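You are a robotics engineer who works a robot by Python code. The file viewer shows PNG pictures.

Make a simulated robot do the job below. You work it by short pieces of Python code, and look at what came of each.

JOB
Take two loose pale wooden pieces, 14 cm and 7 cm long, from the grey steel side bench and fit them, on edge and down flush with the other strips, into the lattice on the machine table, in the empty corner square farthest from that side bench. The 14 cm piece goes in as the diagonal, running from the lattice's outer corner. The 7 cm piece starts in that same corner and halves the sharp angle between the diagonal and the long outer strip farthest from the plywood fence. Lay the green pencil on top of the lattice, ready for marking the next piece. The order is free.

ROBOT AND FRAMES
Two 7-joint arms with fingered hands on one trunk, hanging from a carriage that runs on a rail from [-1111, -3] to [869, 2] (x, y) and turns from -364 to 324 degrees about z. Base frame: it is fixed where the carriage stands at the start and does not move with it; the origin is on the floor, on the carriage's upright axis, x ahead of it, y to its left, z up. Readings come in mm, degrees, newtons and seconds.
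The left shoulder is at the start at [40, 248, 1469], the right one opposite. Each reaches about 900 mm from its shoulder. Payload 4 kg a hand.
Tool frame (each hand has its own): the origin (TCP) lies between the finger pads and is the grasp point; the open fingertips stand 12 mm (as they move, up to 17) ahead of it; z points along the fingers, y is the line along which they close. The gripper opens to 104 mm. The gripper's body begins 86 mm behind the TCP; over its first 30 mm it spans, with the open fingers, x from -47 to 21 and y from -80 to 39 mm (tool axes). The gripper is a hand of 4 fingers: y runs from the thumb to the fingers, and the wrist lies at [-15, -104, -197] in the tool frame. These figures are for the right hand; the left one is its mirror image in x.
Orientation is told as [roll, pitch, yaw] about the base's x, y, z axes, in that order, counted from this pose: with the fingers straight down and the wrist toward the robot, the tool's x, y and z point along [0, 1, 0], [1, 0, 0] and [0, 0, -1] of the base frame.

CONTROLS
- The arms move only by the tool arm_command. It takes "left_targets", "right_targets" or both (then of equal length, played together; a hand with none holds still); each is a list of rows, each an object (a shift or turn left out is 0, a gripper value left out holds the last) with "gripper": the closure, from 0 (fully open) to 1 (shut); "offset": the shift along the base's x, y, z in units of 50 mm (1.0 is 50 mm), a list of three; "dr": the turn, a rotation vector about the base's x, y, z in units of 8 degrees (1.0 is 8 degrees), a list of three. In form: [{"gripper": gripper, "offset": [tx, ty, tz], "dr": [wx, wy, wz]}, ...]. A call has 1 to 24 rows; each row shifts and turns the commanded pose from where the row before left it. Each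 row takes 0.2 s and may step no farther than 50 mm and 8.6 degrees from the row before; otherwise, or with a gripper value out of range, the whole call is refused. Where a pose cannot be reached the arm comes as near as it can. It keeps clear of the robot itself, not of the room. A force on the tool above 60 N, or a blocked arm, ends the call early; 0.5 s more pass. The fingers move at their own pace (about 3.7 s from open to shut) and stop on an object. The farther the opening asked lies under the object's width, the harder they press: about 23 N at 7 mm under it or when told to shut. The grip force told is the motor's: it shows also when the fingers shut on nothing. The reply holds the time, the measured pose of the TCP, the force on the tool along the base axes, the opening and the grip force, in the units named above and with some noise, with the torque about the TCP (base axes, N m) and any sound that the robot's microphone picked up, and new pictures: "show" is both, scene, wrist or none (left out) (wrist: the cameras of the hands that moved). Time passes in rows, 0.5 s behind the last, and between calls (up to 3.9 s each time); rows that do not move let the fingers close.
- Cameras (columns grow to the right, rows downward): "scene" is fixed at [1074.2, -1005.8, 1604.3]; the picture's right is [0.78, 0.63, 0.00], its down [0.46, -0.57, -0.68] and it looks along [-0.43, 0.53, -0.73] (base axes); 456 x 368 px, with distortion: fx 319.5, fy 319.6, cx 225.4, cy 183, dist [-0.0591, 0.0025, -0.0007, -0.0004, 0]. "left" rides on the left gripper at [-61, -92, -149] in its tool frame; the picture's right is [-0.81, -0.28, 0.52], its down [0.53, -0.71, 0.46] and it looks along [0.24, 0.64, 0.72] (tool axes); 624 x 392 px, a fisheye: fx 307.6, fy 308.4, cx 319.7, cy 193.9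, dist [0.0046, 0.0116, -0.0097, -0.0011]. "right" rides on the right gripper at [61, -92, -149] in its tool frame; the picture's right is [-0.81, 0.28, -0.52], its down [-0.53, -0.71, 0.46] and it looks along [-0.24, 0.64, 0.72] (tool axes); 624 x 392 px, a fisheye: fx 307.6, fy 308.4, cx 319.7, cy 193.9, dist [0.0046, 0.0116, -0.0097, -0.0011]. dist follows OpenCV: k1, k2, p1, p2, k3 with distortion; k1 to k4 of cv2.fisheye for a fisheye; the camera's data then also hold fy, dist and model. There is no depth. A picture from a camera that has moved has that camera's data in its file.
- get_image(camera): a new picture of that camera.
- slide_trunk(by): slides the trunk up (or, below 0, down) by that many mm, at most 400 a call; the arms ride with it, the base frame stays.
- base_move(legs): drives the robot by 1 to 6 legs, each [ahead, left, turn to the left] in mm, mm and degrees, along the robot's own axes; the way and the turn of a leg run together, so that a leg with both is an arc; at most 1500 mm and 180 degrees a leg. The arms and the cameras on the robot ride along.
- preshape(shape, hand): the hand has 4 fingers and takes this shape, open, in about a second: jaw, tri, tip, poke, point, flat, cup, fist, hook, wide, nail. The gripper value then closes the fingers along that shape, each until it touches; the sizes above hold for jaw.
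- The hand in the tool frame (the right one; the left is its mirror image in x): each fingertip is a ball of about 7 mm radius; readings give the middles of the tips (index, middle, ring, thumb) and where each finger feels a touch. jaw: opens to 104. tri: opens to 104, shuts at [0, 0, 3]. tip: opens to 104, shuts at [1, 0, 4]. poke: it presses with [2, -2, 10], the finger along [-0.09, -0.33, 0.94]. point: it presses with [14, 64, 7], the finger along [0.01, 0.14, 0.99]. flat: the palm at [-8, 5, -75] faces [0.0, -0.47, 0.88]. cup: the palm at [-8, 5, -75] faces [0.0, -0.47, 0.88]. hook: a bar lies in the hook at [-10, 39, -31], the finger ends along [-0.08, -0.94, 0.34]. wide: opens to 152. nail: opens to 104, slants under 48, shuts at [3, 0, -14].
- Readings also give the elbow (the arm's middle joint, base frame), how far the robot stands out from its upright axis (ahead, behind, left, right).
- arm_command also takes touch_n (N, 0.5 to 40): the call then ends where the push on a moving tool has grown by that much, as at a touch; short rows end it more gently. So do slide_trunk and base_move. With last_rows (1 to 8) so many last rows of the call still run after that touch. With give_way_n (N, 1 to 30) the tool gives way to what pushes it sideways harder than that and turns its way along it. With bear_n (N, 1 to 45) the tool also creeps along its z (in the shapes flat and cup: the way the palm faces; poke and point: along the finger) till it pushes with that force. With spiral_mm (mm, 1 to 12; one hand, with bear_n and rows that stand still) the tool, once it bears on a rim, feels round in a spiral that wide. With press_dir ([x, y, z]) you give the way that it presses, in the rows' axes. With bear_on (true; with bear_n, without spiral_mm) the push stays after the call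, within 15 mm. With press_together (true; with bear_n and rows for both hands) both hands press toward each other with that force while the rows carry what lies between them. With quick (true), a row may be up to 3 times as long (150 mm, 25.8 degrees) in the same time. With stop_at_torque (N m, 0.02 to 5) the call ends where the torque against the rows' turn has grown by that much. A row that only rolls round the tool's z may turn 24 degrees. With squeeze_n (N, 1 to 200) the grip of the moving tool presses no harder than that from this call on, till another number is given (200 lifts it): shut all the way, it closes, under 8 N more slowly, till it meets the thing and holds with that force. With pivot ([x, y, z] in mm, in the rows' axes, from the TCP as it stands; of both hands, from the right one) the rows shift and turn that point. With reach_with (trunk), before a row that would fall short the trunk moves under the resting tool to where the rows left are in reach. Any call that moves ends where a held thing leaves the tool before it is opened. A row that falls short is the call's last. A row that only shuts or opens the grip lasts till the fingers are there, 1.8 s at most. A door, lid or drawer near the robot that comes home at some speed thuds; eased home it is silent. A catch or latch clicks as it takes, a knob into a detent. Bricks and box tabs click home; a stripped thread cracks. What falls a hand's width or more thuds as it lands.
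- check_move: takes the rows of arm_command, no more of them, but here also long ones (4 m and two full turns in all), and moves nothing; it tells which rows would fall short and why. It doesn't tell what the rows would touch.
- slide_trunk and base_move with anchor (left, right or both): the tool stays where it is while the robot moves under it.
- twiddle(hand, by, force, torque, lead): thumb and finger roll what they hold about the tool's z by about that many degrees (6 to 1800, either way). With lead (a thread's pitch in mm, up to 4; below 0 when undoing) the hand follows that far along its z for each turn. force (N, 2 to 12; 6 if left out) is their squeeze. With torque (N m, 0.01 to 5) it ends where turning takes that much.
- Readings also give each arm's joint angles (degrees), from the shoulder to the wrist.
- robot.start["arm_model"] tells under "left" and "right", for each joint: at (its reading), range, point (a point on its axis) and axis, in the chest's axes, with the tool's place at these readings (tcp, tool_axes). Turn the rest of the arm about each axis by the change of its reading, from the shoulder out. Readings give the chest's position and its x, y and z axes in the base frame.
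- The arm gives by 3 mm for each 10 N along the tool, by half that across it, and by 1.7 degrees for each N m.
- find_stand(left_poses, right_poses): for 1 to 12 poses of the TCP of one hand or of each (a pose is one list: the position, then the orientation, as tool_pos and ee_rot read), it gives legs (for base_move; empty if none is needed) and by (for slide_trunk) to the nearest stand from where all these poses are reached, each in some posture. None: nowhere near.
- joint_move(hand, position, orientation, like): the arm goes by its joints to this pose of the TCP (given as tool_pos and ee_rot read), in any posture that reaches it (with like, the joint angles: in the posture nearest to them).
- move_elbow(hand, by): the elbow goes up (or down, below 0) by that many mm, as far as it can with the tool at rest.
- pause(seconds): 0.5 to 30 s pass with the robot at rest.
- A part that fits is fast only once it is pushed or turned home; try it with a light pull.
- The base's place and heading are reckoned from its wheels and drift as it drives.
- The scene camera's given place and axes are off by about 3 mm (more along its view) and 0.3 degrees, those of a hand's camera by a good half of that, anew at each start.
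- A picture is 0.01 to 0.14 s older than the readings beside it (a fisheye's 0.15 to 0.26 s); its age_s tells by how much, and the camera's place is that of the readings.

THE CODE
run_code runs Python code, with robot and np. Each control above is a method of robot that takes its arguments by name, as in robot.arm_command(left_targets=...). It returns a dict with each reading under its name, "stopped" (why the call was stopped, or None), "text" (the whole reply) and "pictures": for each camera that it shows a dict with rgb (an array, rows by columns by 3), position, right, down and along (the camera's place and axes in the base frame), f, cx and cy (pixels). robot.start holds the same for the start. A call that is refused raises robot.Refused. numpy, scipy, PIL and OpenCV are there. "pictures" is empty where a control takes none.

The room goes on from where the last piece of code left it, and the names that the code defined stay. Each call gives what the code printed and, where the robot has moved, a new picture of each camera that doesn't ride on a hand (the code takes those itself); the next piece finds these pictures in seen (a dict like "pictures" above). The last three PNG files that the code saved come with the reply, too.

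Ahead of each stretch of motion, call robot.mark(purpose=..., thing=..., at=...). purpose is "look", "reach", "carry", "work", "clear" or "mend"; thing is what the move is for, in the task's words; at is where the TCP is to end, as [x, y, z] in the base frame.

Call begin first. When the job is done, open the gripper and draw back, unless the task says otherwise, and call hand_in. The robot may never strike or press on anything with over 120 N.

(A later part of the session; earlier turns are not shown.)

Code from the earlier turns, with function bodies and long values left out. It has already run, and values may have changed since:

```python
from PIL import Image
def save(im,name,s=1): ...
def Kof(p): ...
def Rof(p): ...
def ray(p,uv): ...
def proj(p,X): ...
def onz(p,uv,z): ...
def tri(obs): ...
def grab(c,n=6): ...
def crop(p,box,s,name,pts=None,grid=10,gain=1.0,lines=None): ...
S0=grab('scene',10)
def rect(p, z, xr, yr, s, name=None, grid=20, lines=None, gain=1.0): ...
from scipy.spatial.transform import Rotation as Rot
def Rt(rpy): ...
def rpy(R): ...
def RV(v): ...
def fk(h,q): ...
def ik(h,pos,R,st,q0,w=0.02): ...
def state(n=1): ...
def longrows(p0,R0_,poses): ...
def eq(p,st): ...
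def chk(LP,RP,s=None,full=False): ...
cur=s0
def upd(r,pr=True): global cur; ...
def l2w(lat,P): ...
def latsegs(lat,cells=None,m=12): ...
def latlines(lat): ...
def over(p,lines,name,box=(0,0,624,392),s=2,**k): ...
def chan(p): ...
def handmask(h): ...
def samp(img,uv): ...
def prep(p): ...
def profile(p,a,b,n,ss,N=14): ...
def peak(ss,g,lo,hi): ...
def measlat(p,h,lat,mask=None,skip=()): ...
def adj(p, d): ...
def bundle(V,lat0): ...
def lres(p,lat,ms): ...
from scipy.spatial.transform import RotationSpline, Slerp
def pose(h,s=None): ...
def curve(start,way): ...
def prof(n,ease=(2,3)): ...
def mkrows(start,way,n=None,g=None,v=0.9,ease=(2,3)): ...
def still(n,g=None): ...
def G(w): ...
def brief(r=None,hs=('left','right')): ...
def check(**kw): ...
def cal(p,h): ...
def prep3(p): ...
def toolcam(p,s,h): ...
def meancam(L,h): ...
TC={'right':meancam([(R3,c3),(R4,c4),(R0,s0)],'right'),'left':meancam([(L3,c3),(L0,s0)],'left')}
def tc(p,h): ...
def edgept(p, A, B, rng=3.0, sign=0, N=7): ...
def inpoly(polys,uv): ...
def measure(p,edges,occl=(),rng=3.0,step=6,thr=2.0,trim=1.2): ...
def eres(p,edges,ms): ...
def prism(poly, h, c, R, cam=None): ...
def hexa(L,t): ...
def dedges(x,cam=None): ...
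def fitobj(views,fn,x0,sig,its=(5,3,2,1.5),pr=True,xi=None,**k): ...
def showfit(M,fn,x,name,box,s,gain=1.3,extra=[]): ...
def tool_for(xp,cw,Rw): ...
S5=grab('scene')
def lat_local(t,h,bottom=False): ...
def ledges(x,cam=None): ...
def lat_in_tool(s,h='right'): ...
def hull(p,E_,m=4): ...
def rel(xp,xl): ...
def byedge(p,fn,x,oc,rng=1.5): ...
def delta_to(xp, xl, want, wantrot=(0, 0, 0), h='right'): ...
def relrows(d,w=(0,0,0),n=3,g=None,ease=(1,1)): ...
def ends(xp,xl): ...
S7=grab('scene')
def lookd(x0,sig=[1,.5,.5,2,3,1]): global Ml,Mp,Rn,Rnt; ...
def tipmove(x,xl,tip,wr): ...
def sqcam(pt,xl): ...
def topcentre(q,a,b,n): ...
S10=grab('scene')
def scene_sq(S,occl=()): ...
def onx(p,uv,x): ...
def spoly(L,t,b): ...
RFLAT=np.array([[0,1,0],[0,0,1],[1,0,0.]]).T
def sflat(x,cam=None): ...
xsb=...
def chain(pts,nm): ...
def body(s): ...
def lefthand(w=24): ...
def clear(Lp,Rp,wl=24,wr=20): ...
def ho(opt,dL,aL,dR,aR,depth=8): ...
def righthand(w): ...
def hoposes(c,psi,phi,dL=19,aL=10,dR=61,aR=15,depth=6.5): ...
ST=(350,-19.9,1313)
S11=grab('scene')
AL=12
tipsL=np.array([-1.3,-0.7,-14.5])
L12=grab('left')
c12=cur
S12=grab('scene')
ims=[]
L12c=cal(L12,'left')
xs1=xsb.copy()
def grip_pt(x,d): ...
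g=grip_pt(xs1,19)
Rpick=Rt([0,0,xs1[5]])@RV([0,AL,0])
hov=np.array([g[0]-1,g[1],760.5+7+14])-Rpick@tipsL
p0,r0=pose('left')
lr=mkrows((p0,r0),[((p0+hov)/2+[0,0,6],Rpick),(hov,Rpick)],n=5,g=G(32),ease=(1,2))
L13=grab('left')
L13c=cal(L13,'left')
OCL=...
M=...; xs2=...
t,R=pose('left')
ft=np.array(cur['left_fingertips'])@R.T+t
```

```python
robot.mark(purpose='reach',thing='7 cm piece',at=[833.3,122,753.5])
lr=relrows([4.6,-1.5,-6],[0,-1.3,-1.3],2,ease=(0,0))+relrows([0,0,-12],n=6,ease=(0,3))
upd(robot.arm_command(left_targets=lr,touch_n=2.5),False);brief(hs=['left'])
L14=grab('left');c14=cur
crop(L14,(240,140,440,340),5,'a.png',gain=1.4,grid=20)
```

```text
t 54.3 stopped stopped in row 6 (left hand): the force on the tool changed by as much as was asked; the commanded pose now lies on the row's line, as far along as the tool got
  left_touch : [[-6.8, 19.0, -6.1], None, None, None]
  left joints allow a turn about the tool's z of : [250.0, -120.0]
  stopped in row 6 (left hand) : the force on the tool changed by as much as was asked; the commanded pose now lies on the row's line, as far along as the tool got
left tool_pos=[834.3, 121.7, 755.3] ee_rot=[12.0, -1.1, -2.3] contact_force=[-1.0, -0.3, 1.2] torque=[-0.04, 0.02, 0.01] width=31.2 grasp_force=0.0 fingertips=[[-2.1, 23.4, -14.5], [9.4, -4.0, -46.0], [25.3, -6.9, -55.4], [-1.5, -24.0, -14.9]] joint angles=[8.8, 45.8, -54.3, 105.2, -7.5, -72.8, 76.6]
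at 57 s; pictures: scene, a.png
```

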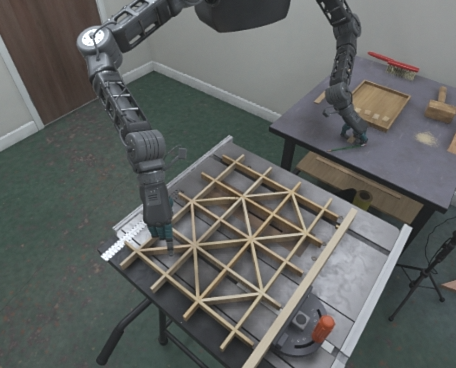

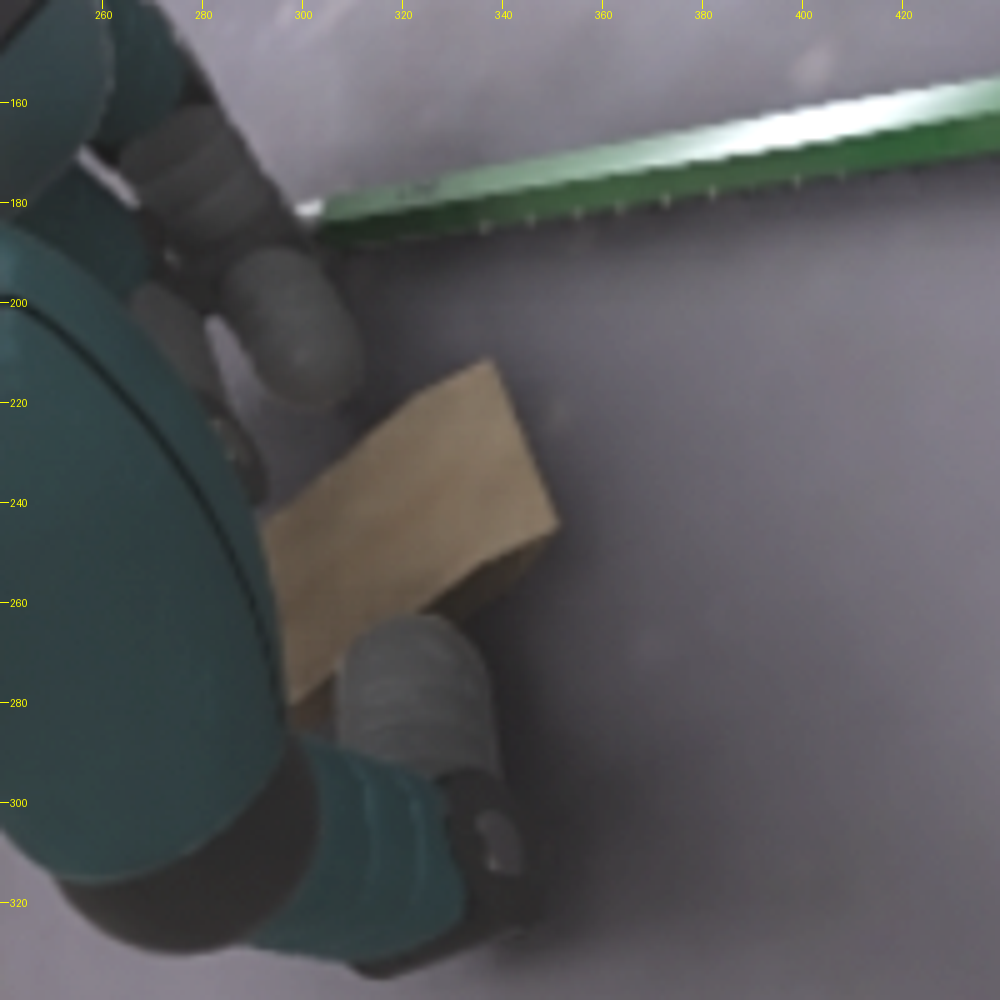

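```python
upd(robot.arm_command(left_targets=still(3,1.0),squeeze_n=5,bear_n=3,press_dir=[0,0,-1]),False);brief(hs=['left'])
L15=grab('left',3);c15=cur
crop(L15,(240,140,440,340),5,'a.png',gain=1.4,grid=20)
if 15<cur['left_width']<27:
    robot.mark(purpose='carry',thing='7 cm piece',at=[720,-190,890])
    upd(robot.arm_command(left_targets=relrows([0,0,28],n=4,ease=(1,0))),False);brief(hs=['left'])
    L16=grab('left');c16=cur
    crop(L16,(240,140,440,340),5,'b.png',gain=1.4,grid=20)
    S16=grab('scene');crop(S16,(320,95,385,160),14,'c.png')
```

```text
t 60.9 stopped None
  left_mean force : [-0.47, 0.12, 3.41]
  left_touch : [[-3.1, 11.1, -11.6], None, None, [-1.3, -12.6, -10.2]]
  right_mean force : [-0.04, 0.02, 0.33]
  left joints allow a turn about the tool's z of : [250.0, -120.0]
left tool_pos=[833.8, 121.5, 755.1] ee_rot=[12.0, -1.2, -2.3] contact_force=[-1.7, -0.1, 4.8] torque=[-0.03, 0.0, -0.02] width=18.7 grasp_force=5.1 fingertips=[[-3.5, 15.6, -14.1], [8.6, -2.9, -55.0], [25.1, -6.8, -63.3], [-1.3, -18.7, -15.4]] joint angles=[8.7, 45.7, -54.3, 105.3, -7.6, -72.8, 76.6]
t 63.8 stopped None
  left_touch : [[-2.6, 11.1, -12.8], None, None, [-1.9, -11.6, -11.0]]
  left joints allow a turn about the tool's z of : [250.0, -110.0]
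left tool_pos=[834.6, 122.8, 780.9] ee_rot=[12.1, -1.1, -2.3] contact_force=[0.1, 0.4, 0.0] torque=[-0.03, -0.02, 0.0] width=18.2 grasp_force=3.0 fingertips=[[-3.0, 15.6, -13.0], [8.5, -2.6, -54.0], [24.4, -5.8, -60.8], [-3.5, -17.7, -14.8]] joint angles=[8.7, 47.7, -52.9, 109.9, -5.7, -75.8, 75.1]
at 70 s; pictures: scene, a.png, b.png, c.png
```

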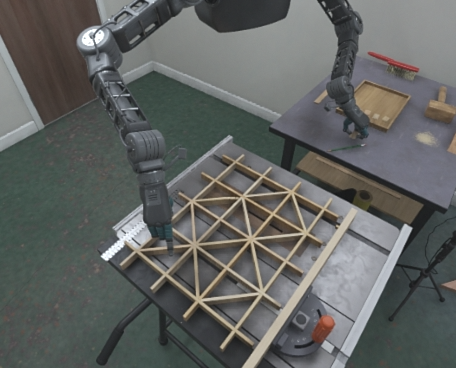

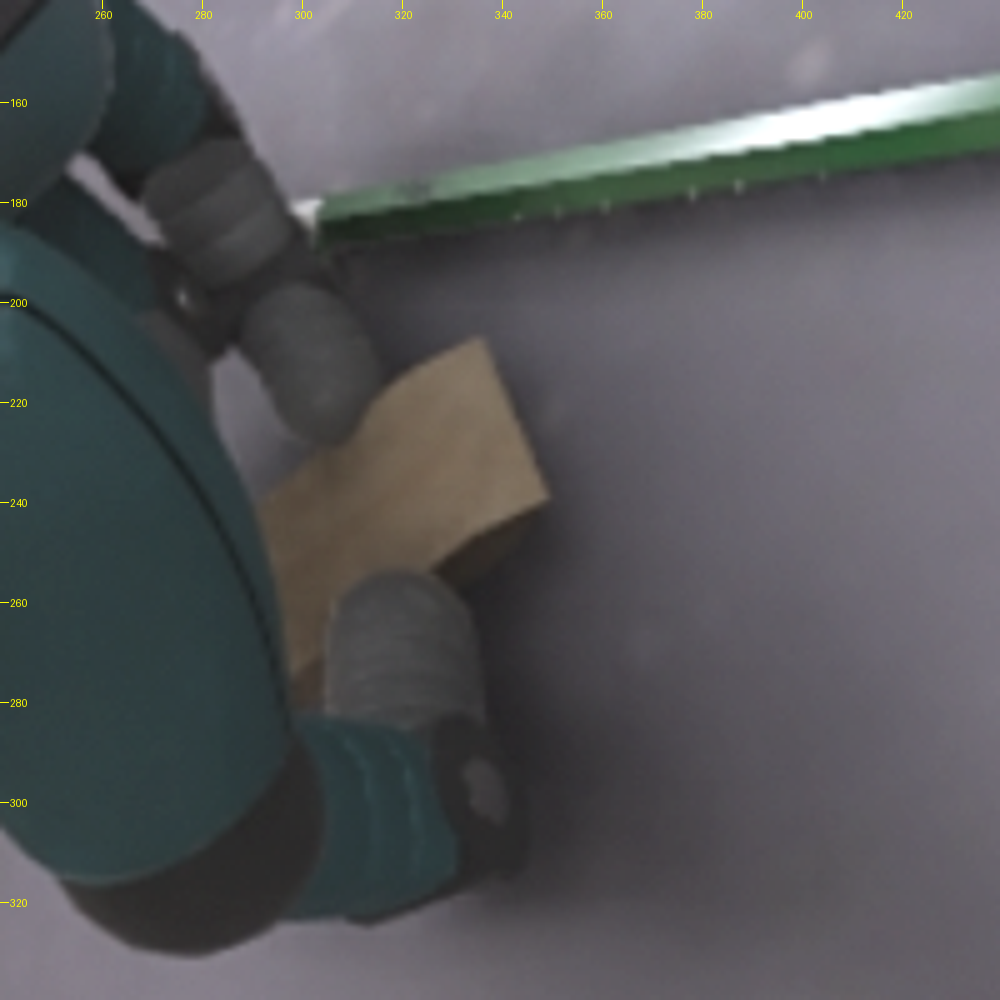

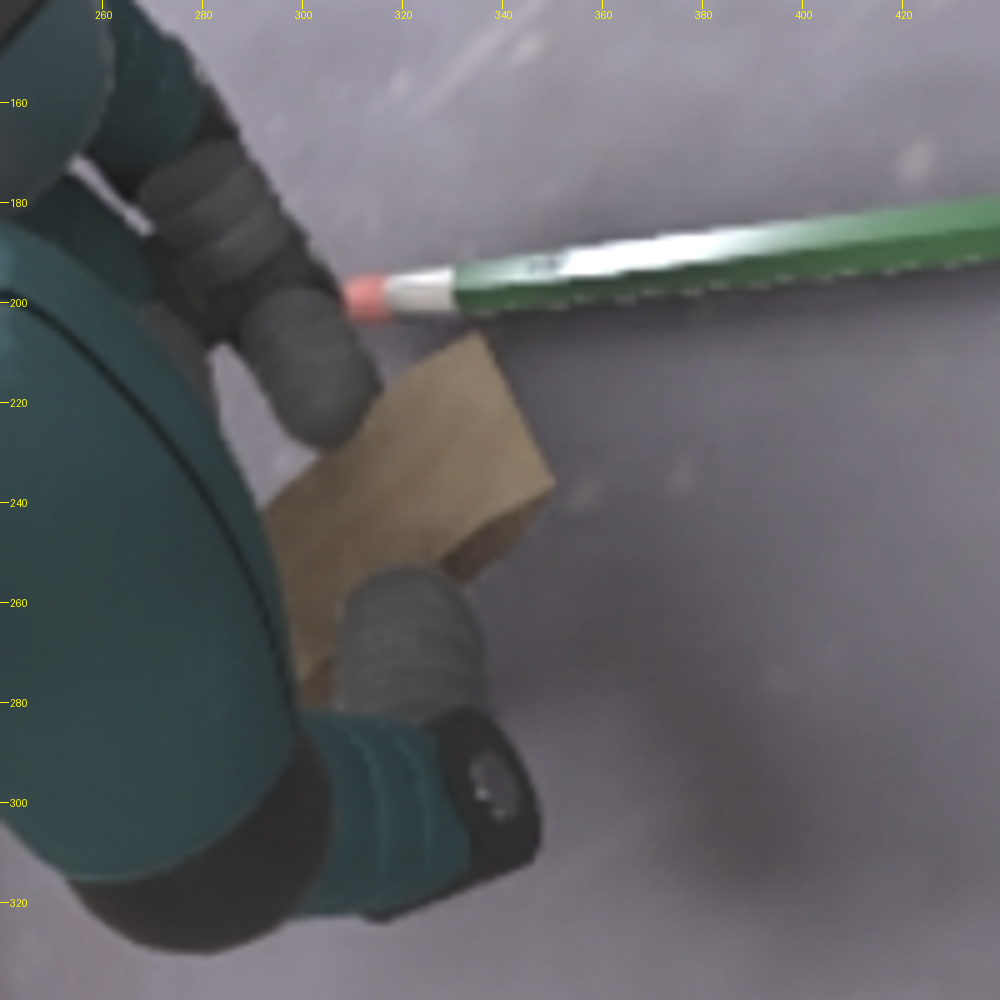

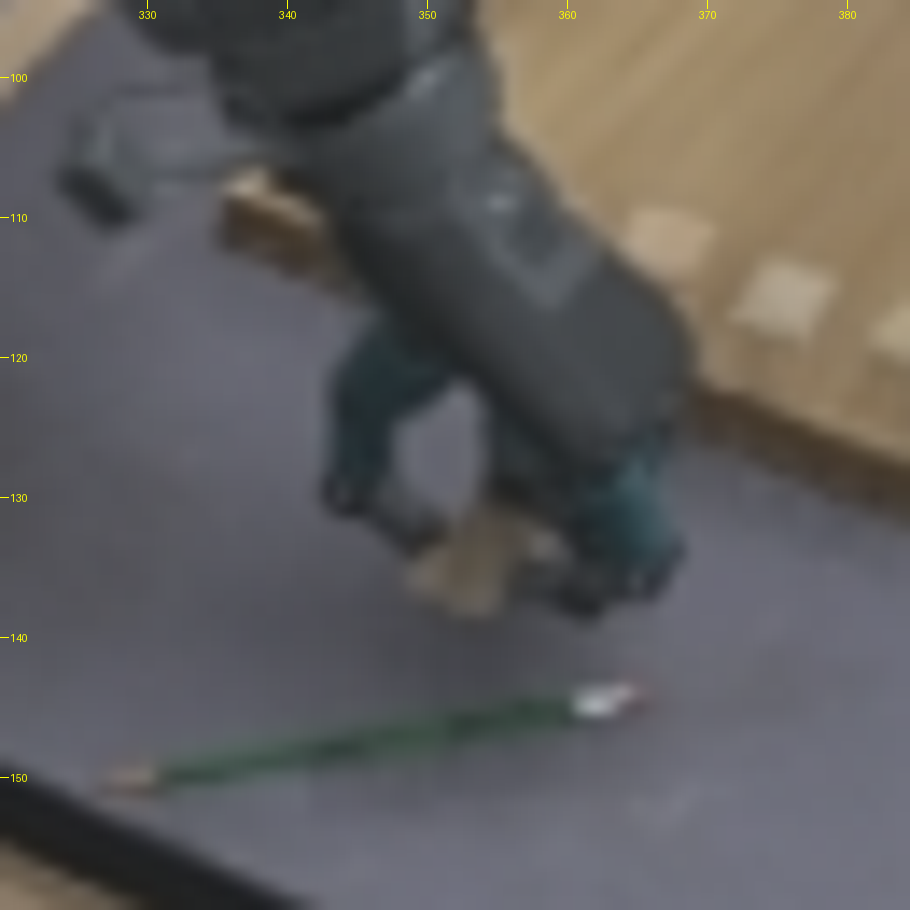

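```python
# piece frame in the left tool: x to the blunt end, z (final down) toward the left thumb
RPL=RV([90,0,0])
def sL(x,cam=None): return prism(spoly(x[6],x[7],x[9]),x[8],x[:3],RV(x[3:6])@RPL,cam)
OCL2=[[(200,100),(275,130),(310,195),(319,218),(309,233),(296,232),(294,245),(301,272),(304,262),(312,250),(327,249),(338,268),(355,330),(200,392)]]
L17=grab('left',3)
xL0=np.array([-21,12,-14.5,0,-12,0,71.5,7,24,0.4])
for L_ in (L15,L16,L17):
    xL,M=fitobj([(tc(L_,'left'),OCL2)],sL,xL0,[3,3,1,3,6,4,.01,.01,.01,.01],its=(4,2,1.5),step=4)
showfit(M[0],sL,xL,'a.png',(260,180,380,310),7,gain=1.5)
def pieceL(xL,Lp): return Lp[0]+Lp[1]@xL[:3],Lp[1]@RV(xL[3:6])@RPL
def left_for(xL,c,Rp):
    R=Rp@(RV(xL[3:6])@RPL).T;return c-R@xL[:3],R
def right_for(c,Rp,dR=61,aR=15,depth=6.5):
    RR=RV([0,-aR,0]);return c+Rp@(np.array([dR,0,depth])-RR@np.array([0.5,0,3])),Rp@RR
np.set_printoptions(precision=1)
for c,psi,phi in[((700,-200,900),-55,20),((680,-230,910),-60,20),((700,-230,920),-60,15),((720,-200,880),-60,25),((680,-230,930),-55,10)]:
    c=np.array(c,float);Rp=Rt([0,0,psi])@RV([phi,0,0]);Lh=left_for(xL,c,Rp);Rh=right_for(c,Rp);print(c,psi,phi,clear(Lh,Rh,20,18))
    for h,H in(('left',Lh),('right',Rh)):
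        q,e,pts=ik(h,H[0],H[1],ST,np.array(cur[h+'_joint angles']));print(' ',h,q,round(e,1),'elbow',pts[3],'wrist',pts[5])
```

```text
fit [-21.28  13.18 -11.61   1.5  -10.84  -0.96  71.5    7.    24.     0.4 ] 
 sd [0.41 1.11 1.38 0.94 1.67 0.49 0.01 0.01 0.01 0.01] [(18, np.float64(0.7))]
fit [-21.43  13.53 -12.14   2.16 -10.41  -4.03  71.5    7.    24.     0.4 ] 
 sd [0.43 1.15 1.44 0.93 1.6  0.46 0.01 0.01 0.01 0.01] [(18, np.float64(0.09))]
fit [-21.11  13.34 -10.97   2.3  -12.39  -1.8   71.5    7.    24.     0.4 ] 
 sd [0.39 1.   1.3  0.86 0.68 0.46 0.01 0.01 0.01 0.01] [(19, np.float64(0.07))]
[ 700. -200.  900.] -55 20 (9.3, 'ring1', 'thumb1')
  left [  29.9   23.1 -101.7   86.1  -93.5  -76.5  122.2] 0.0 elbow [ 646.5  262.8 1041. ] wrist [575.3 -22.7 846.2]
  right [  41.2   10.6  -65.2   91.6   25.2 -114.5   88.5] 0.0 elbow [ 501.9 -353.3 1077.6] wrist [ 761.2 -117.  1115.2]
[ 680. -230.  910.] -60 20 (9.3, 'ring1', 'thumb1')
  left [  32.1   20.5 -103.5   86.2  -93.3  -73.4  122.4] 0.0 elbow [ 652.8  245.6 1042.9] wrist [571.2 -42.5 856.2]
  right [  44.    18.1  -67.4   97.5   32.9 -115.    95.6] 0.0 elbow [ 493.3 -394.5 1093.2] wrist [ 748.2 -152.7 1125.2]
[ 700. -230.  920.] -60 15 (9.3, 'ring1', 'thumb1')
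  left [  34.6   19.2 -104.7   82.1  -95.3  -77.2  127.6] 0.0 elbow [ 661.6  234.9 1048.2] wrist [594.  -47.3 847.5]
  right [  49.4   16.3  -72.2   94.9   33.1 -115.    98.4] 0.0 elbow [ 515.4 -391.1 1112. ] wrist [ 758.9 -136.6 1131.5]
[ 720. -200.  880.] -60 25 (9.3, 'ring1', 'thumb1')
  left [  32.7   25.6 -101.9   85.5  -92.3  -68.6  126.7] 0.0 elbow [ 660.8  271.9 1052.3] wrist [609.3  -9.2 845.3]
  right [  42.9    8.8  -63.5   82.1   30.3 -109.6   89.1] 0.0 elbow [ 512.8 -346.8 1084.2] wrist [ 797.7 -139.  1097.2]
[ 680. -230.  930.] -55 10 (9.3, 'ring1', 'thumb1')
  left [  32.1   15.2 -105.3   79.6  -96.6  -85.5  124. ] 0.0 elbow [ 645.3  217.4 1036.9] wrist [562.5 -63.1 839.3]
  right [  55.4   19.2  -82.1  102.6   36.2 -115.   104. ] 0.0 elbow [ 523.6 -409.9 1136.7] wrist [ 720.1 -116.8 1136.2]
at 72 s; pictures: a.png
```

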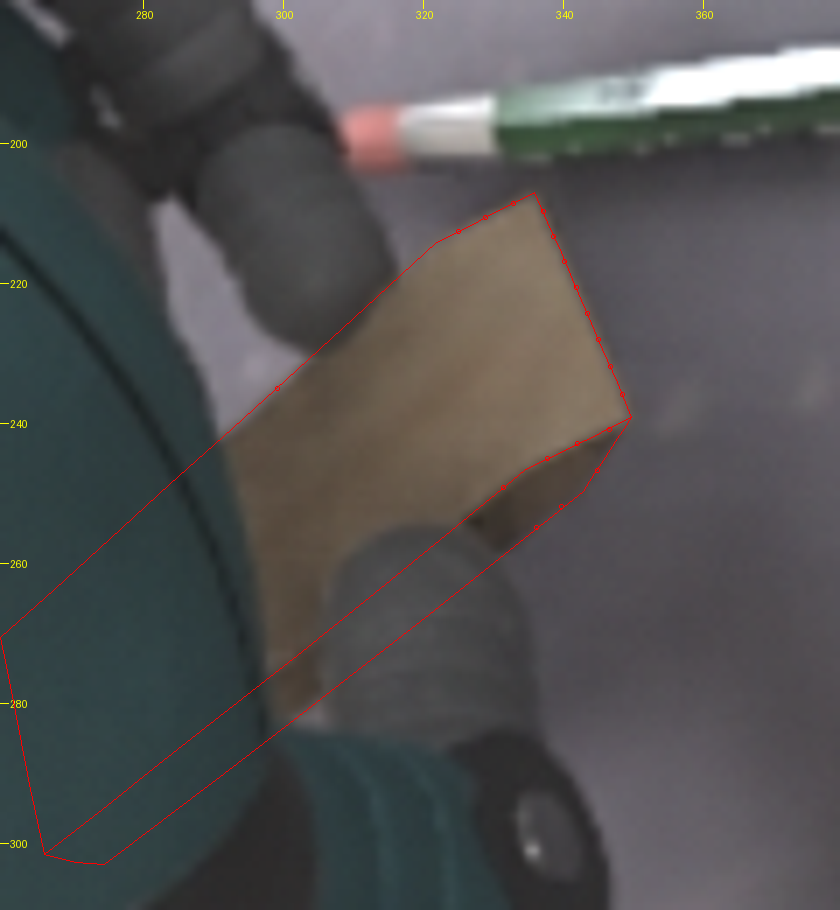

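```python
for c,psi,phi in[((720,-190,870),-40,22),((740,-170,870),-35,25),((760,-170,860),-45,25),((740,-170,870),-25,25)]:
    c=np.array(c,float);Rp=Rt([0,0,psi])@RV([phi,0,0]);Lh=left_for(xL,c,Rp);Rh=right_for(c,Rp);print(c,psi,phi)
    for h,H in(('left',Lh),('right',Rh)):
        q,e,pts=ik(h,H[0],H[1],ST,np.array(cur[h+'_joint angles']));print(' ',h,q,round(e,1),'elbow',pts[3],'wrist',pts[5],'cam',H[0]+H[1]@TC[h]['position'])
    pr=pose('right');pl=pose('left');pre=(Rh[0]-Rp[:,2]*30,Rh[1])
    chk([(pl[0]+[-10,-40,60],pl[1]),Lh,Lh,Lh,Lh],[([720,-450,960],pr[1]),pre,Rh,right_for(c,Rp@RV([6,0,0]),aR=22),Rh])
```

```text
[ 720. -190.  870.] -40 22
  left [ 25.   16.6 -98.6  78.  -87.3 -85.9 116.5] 0.0 elbow [ 616.9  235.3 1021.4] wrist [552.3 -49.9 823.8] cam [ 559.  -139.6  811.6]
  right [  41.2    8.3  -68.7   86.7   24.  -106.2   75.7] 0.0 elbow [ 506.3 -340.2 1075.8] wrist [ 763.4  -98.8 1086.2] cam [ 792.5  -43.4 1020.4]
every row is in reach
[ 740. -170.  870.] -35 25
  left [ 23.3  19.2 -94.8  81.5 -84.7 -85.6 112.9] 0.0 elbow [ 614.1  251.  1021.2] wrist [559.  -43.8 835.3] cam [ 572.9 -132.2  819.9]
  right [  43.9    4.   -69.7   80.2   27.2 -103.6   70.9] 0.0 elbow [ 525.  -320.8 1085.9] wrist [ 784.6  -81.9 1087.2] cam [ 806.   -22.1 1022.2]
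every row is in reach
[ 760. -170.  860.] -45 25
  left [ 27.7  23.3 -97.1  80.2 -87.4 -77.3 122.1] 0.0 elbow [ 638.4  266.2 1036.5] wrist [603.7 -14.3 825.3] cam [ 602.  -103.7  809.9]
  right [  45.6    0.3  -67.6   70.2   27.6 -101.8   76. ] 0.0 elbow [ 538.2 -303.6 1094.4] wrist [ 819.2  -91.  1077.2] cam [ 850.6  -35.8 1012.2]
every row is in reach
[ 740. -170.  870.] -25 25
  left [ 21.7  13.4 -93.6  77.3 -81.5 -93.8 108.6] 0.0 elbow [ 597.9  222.6 1012.3] wrist [539.9 -77.2 835.3] cam [ 568.9 -161.8  819.9]
  right [  43.6    5.3  -71.6   83.6   26.7 -101.9   63.7] 0.0 elbow [ 520.9 -326.7 1084. ] wrist [ 768.6  -75.5 1087.2] cam [ 779.3  -12.9 1022.2]
every row is in reach
at 76 s; pictures: scene
```

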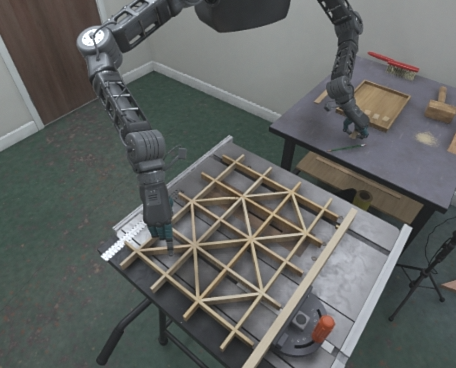

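```python
cH=np.array([760,-170,915.]);RpH=Rt([0,0,-38])@RV([24,0,0])
Lh=left_for(xL,cH,RpH);Rh=right_for(cH,RpH);pre=(Rh[0]-RpH[:,2]*30,Rh[1])
pr=pose('right');pl=pose('left')
def mix(Ra,Rb,f): return Slerp([0,1],Rot.from_matrix([Ra,Rb]))(f).as_matrix()
rr=mkrows(pr,[([745,-450,975],mix(pr[1],Rh[1],.4)),(pre[0]+RpH@np.array([5,45,-28]),mix(pr[1],Rh[1],.92)),pre],g=G(19))
lr=mkrows(pl,[(pl[0]+[-12,-55,62],mix(pl[1],Lh[1],.2)),Lh],v=.75);print(len(rr),len(lr))
n=max(len(rr),len(lr));rr+=still(n-len(rr));lr+=still(n-len(lr))
def play(p,rows):
    out=[];t,R=p
    for r in rows:
        t=t+np.array(r.get('offset',[0,0,0]))*50;R=RV(np.array(r.get('dr',[0,0,0]))*8)@R;out.append((t,R))
    return out
for a,b in zip(play(pl,lr),play(pr,rr)): print(a[0],'wrist z',(a[0]+a[1]@[15,-104,-197])[2].round(),b[0],clear(a,b,20,30))
check(left_targets=lr,right_targets=rr)
chk([(pl[0]+[-10,-40,60],pl[1]),Lh,Lh,Lh,Lh],[([720,-450,960],pr[1]),pre,Rh,right_for(cH,RpH@RV([6,0,0]),aR=22),Rh])
```

```text
18 15
[833.1 115.8 790.2] wrist z 981.0 [ 678.9 -725.5  936.7] (641.5, 'cam0', 'cam0')
[830.  101.9 809.1] wrist z 993.0 [ 684.2 -698.   943.3] (603.4, 'cam0', 'cam0')
[825.2  79.9 834.3] wrist z 1007.0 [ 692.7 -656.5  952.4] (547.7, 'cam0', 'cam0')
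[820.4  57.8 847.7] wrist z 1006.0 [ 702.  -615.   960.1] (497.1, 'cam0', 'cam0')
[815.6  35.7 857.7] wrist z 1001.0 [ 712.  -573.4  966.4] (450.5, 'cam0', 'cam0')
[810.9  13.6 866.8] wrist z 993.0 [ 722.6 -531.7  971.1] (407.8, 'cam0', 'cam0')
[806.1  -8.5 875. ] wrist z 984.0 [ 733.8 -490.   974. ] (370.0, 'cam0', 'cam0')
[801.3 -30.6 882.1] wrist z 972.0 [ 745.5 -448.4  975. ] (329.5, 'palmA0', 'cam0')
[796.6 -52.7 888.2] wrist z 958.0 [ 759.3 -407.4  974.1] (276.4, 'palmA0', 'cam0')
[791.8 -74.8 893.2] wrist z 942.0 [ 775.4 -367.3  971.9] (230.5, 'palmA0', 'cam0')
[787.1 -96.9 897. ] wrist z 925.0 [ 792.5 -327.7  968.8] (189.0, 'index1', 'cam0')
[ 782.3 -119.   899.6] wrist z 907.0 [ 809.8 -288.2  964.9] (137.3, 'index1', 'thumb0')
[ 778.8 -135.6  900.7] wrist z 892.0 [ 826.4 -248.5  960.3] (93.2, 'index1', 'thumb0')
[ 776.5 -146.7  901. ] wrist z 882.0 [ 840.9 -208.2  954.8] (61.8, 'index0', 'thumb0')
[ 775.3 -152.2  901.1] wrist z 877.0 [ 850.2 -166.5  948.2] (54.6, 'index0', 'thumb0')
[ 775.3 -152.2  901.1] wrist z 877.0 [ 835.6 -141.7  943.1] (39.2, 'ring1', 'thumb0')
[ 775.3 -152.2  901.1] wrist z 877.0 [ 816.  -132.7  940.6] (19.0, 'ring1', 'thumb0')
[ 775.3 -152.2  901.1] wrist z 877.0 [ 806.2 -128.3  939.2] (9.7, 'ring1', 'thumb0')
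every row is in reach
every row is in reach
at 79 s; pictures: scene
```

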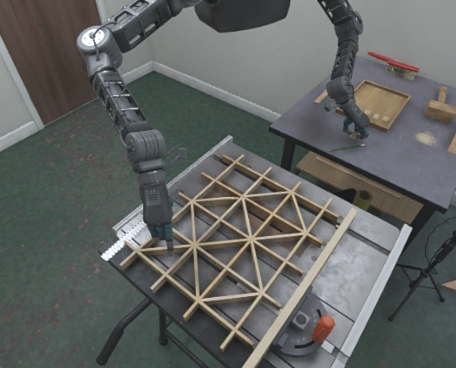

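```python
pre=(Rh[0]+RpH@np.array([14,0,-27]),Rh[1])
rr=mkrows(pr,[([745,-450,975],mix(pr[1],Rh[1],.45)),(pre[0]+RpH@np.array([-3,25,-25]),mix(pr[1],Rh[1],.95)),pre],g=G(19))
lr=mkrows(pl,[(pl[0]+[-12,-55,62],mix(pl[1],Lh[1],.2)),Lh],v=.75)
n=max(len(rr),len(lr));rr+=still(n-len(rr));lr+=still(n-len(lr))
print([clear(a,b,20,26)[0] for a,b in zip(play(pl,lr),play(pr,rr))])
robot.mark(purpose='carry',thing='7 cm piece',at=[float(a) for a in Lh[0]])
upd(robot.arm_command(left_targets=lr,right_targets=rr),False);brief()
L18=grab('left',4);R18=grab('right',4);S18=grab('scene',4);c18=cur
save(L18['rgb'],'a.png',2);save(R18['rgb'],'b.png',2);crop(S18,(260,70,350,160),11,'c.png')
```

```text
[641.6, 603.8, 548.6, 498.7, 452.7, 410.7, 373.3, 331.9, 279.0, 233.1, 191.7, 139.0, 92.1, 55.8, 44.1, 42.2, 27.6, 21.5]
t 83.1 stopped None
  left_touch : [[-3.0, 10.9, -12.4], None, None, [-2.1, -12.7, -12.4]]
  left joints allow a turn about the tool's z of : [270.0, -110.0]
  right joints allow a turn about the tool's z of : [50.0, -130.0]
left tool_pos=[774.8, -154.2, 900.0] ee_rot=[17.2, -68.0, -43.0] contact_force=[-0.7, 0.6, -0.4] torque=[-0.01, -0.01, -0.02] width=19.3 grasp_force=3.0 fingertips=[[-3.0, 15.6, -13.0], [8.4, -2.7, -52.3], [24.4, -5.8, -60.8], [-3.1, -18.5, -15.2]] joint angles=[15.8, 23.9, -79.6, 90.9, -93.5, -71.9, 109.7]
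right tool_pos=[813.5, -118.7, 936.2] ee_rot=[-14.9, 23.9, -37.9] contact_force=[0.5, 0.2, 0.8] torque=[-0.01, 0.02, -0.02] width=18.2 grasp_force=0.0 fingertips=[[0.4, 15.6, 4.3], [-8.8, -3.6, -47.3], [-24.6, -7.3, -54.8], [0.0, -17.8, 3.2]] joint angles=[58.8, 2.5, -75.5, 76.7, 41.9, -104.8, 76.8]
at 83 s; pictures: scene, a.png, b.png, c.png
```

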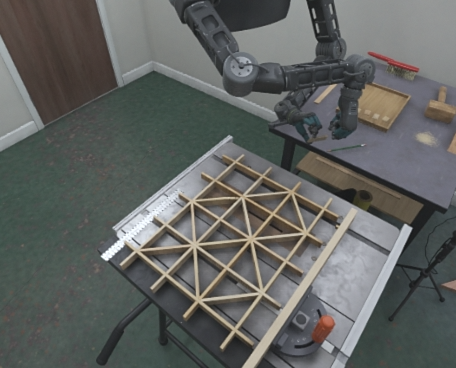

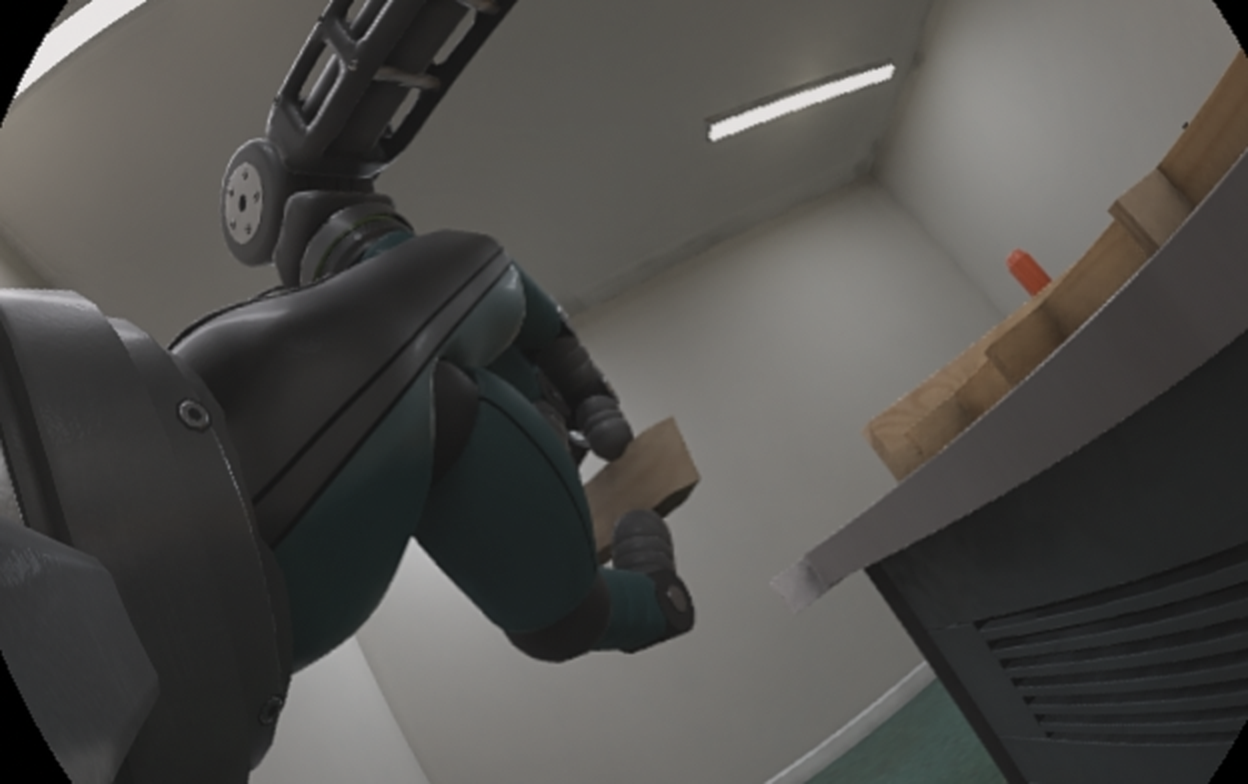

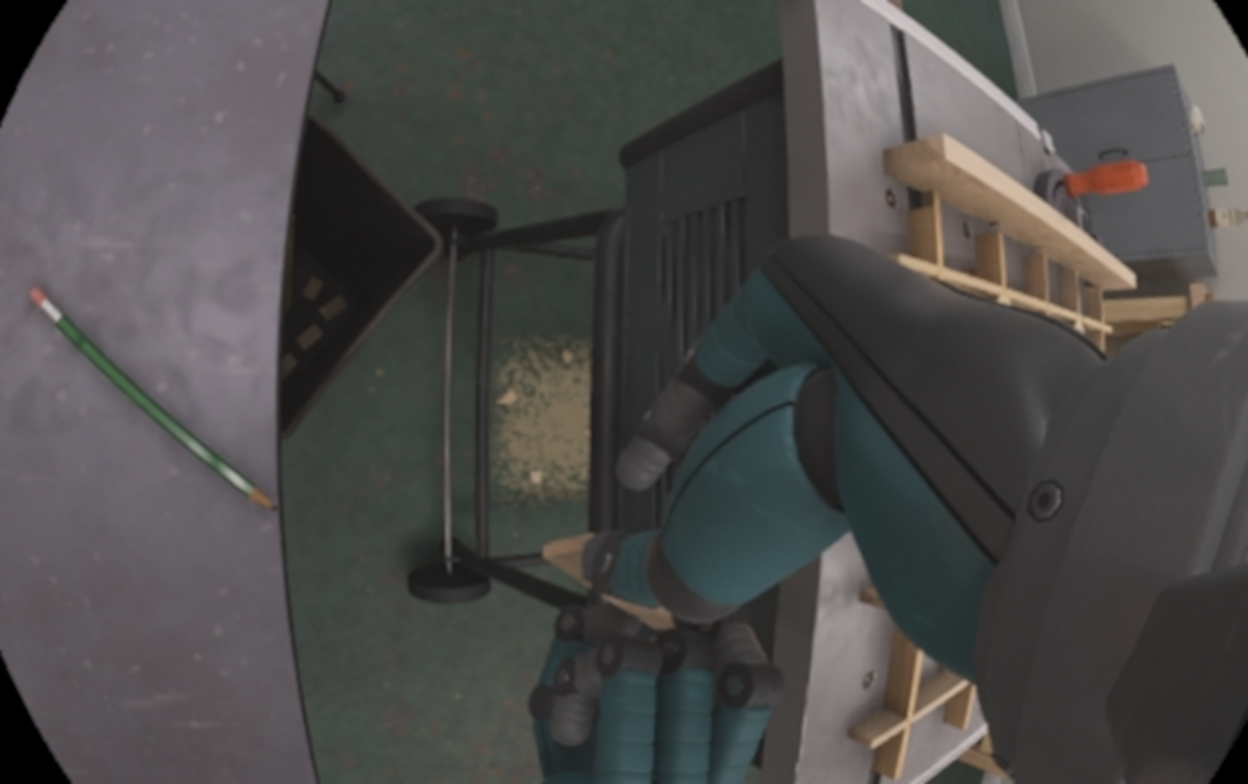

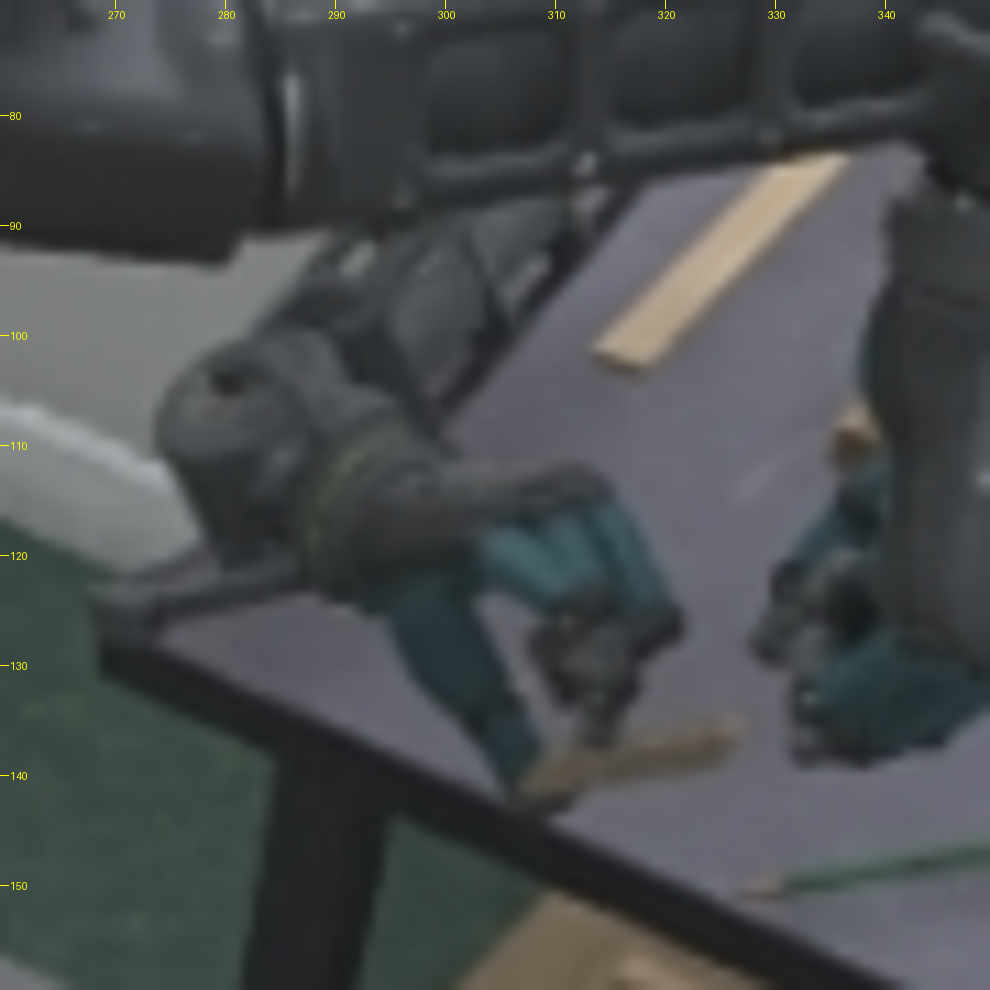

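```python
np.set_printoptions(precision=2)
xL,M=fitobj([(tc(L18,'left'),OCL2)],sL,xL,[3,1,1,3,6,4,.01,.01,.01,.01],its=(3,2,1.5),step=4)
cP,RP_=pieceL(xL,pose('left'));print(cP,rpy(RP_))
def wc(p,h,s):
    q=tc(p,h);t,R=pose(h,s);q['position']=t+R@q['position']
    for k in('right','down','along'): q[k]=R@q[k]
    return q
def sW(x,cam=None): return prism(spoly(x[6],x[7],x[9]),x[8],cP+RP_@x[:3],RP_@RV(x[3:6]),cam)
x0=np.array([0,0,0,0,0,0,71.5,7,24,.4])
R18w=wc(R18,'right',c18);L18w=wc(L18,'left',c18);S18c=cal(S18,'scene')
def handlines(hand,P):
    d={}
    for a,n in hand:d.setdefault(n,[]).append(P[0]+P[1]@a[:3])
    return [np.array(v) for k,v in d.items() if k[:3] not in('pal','cam')]
LN=[np.linspace(a,b,5) for a,b in sW(x0)]
over(R18w,LN+handlines(lefthand(20),pose('left')),'a.png',(240,200,420,392),6,gain=1.6)
over(S18c,LN+handlines(lefthand(20),pose('left'))+handlines(righthand(19),pose('right')),'b.png',(290,100,355,155),15,gain=1.4)
crop(R18,(260,250,350,330),12,'c.png',gain=1.6)
```

```text
fit [-20.7   13.96  -9.92   2.49 -11.84  -2.28  71.5    7.    24.     0.4 ] 
 sd [0.28 0.7  0.91 0.66 0.65 0.45 0.01 0.01 0.01 0.01] [(19, np.float64(0.08))]
[ 760.86 -172.25  914.2 ] [ -0.35  24.13 -37.18]
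at 83 s; pictures: a.png, b.png, c.png
```

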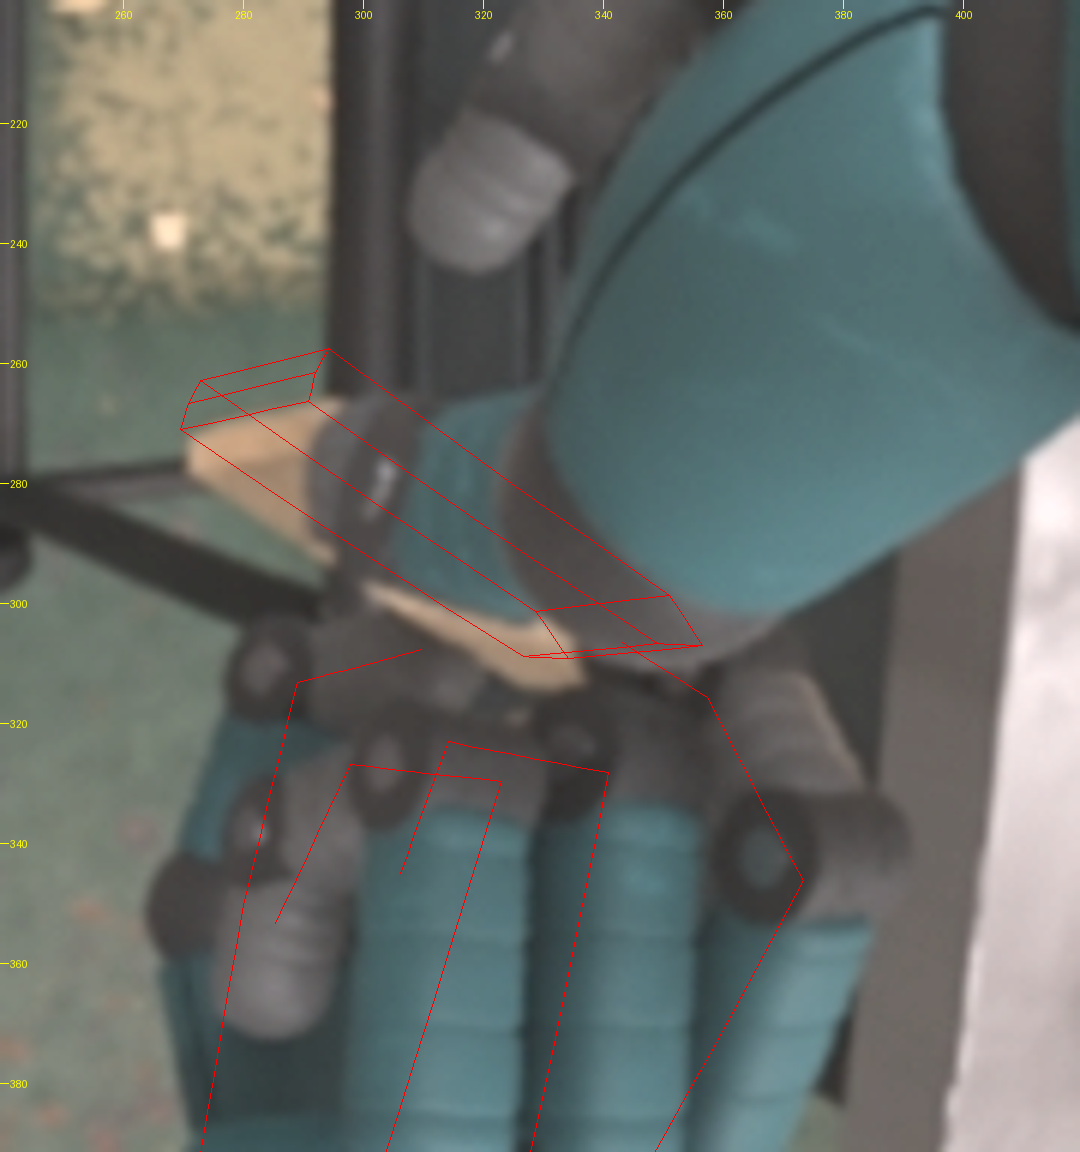

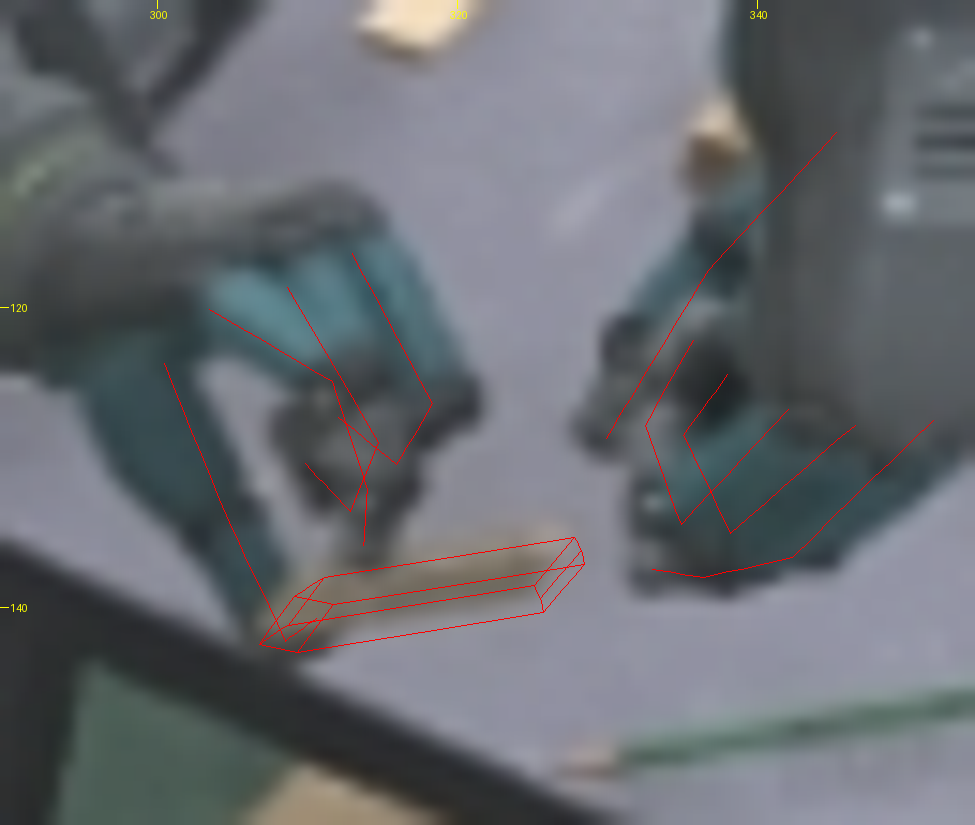

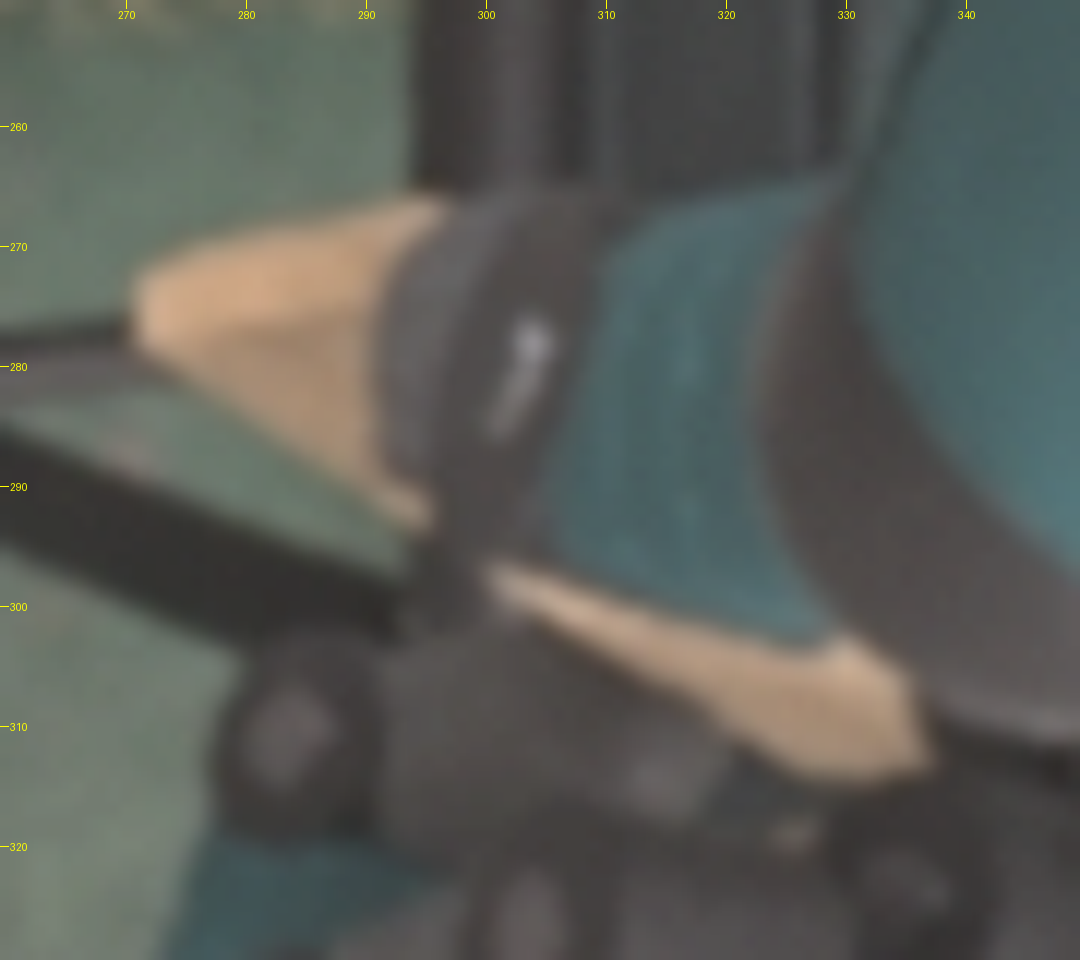

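```python
OCR=[[(287,272),(296,262),(330,255),(400,255),(400,392),(335,392),(338,318),(333,308),(326,306),(304,299),(300,304),(290,300),(292,292),(287,288)]]
OCS=[[(300,120),(318,120),(318,137),(311,139),(309,141),(313,146),(300,146)]]
xw,M=fitobj([(R18w,OCR)],sW,np.array([0,-2.5,0,0,0,-1,71.5,7,24,1.4]),[1.5,2,1.0,1.5,1,2,.7,.01,.01,.5],its=(3,2,1.5),step=4,xi=[0,-2.8,0,0,0,-2,71.5,7,24,1.4])
showfit(M[0],sW,xw,'a.png',(260,250,370,330),10,gain=1.6)
LN=[np.linspace(a,b,5) for a,b in sW(xw)]
over(S18c,LN,'b.png',(290,115,345,155),18,gain=1.4)
cP2=cP+RP_@xw[:3];RP2=RP_@RV(xw[3:6])
Rh=right_for(cP2,RP2,dR=60,aR=15,depth=7);print(Rh[0],rpy(Rh[1]),clear(pose('left'),Rh,20,19),RP2.T@(pose('right')[0]-Rh[0]))
```

```text
fit [-1.74 -4.23 -0.01 -0.73  0.19 -0.25 71.29  7.   24.    2.15] 
 sd [0.86 0.59 0.92 1.12 0.84 0.41 0.57 0.01 0.01 0.54] [(17, np.float64(0.2))]
[ 791.67 -122.14  912.25] [-15.05  23.4  -36.91] (5.3, 'ring1', 'thumb0') [ 15.84   4.61 -28.1 ]
at 83 s; pictures: a.png, b.png
```

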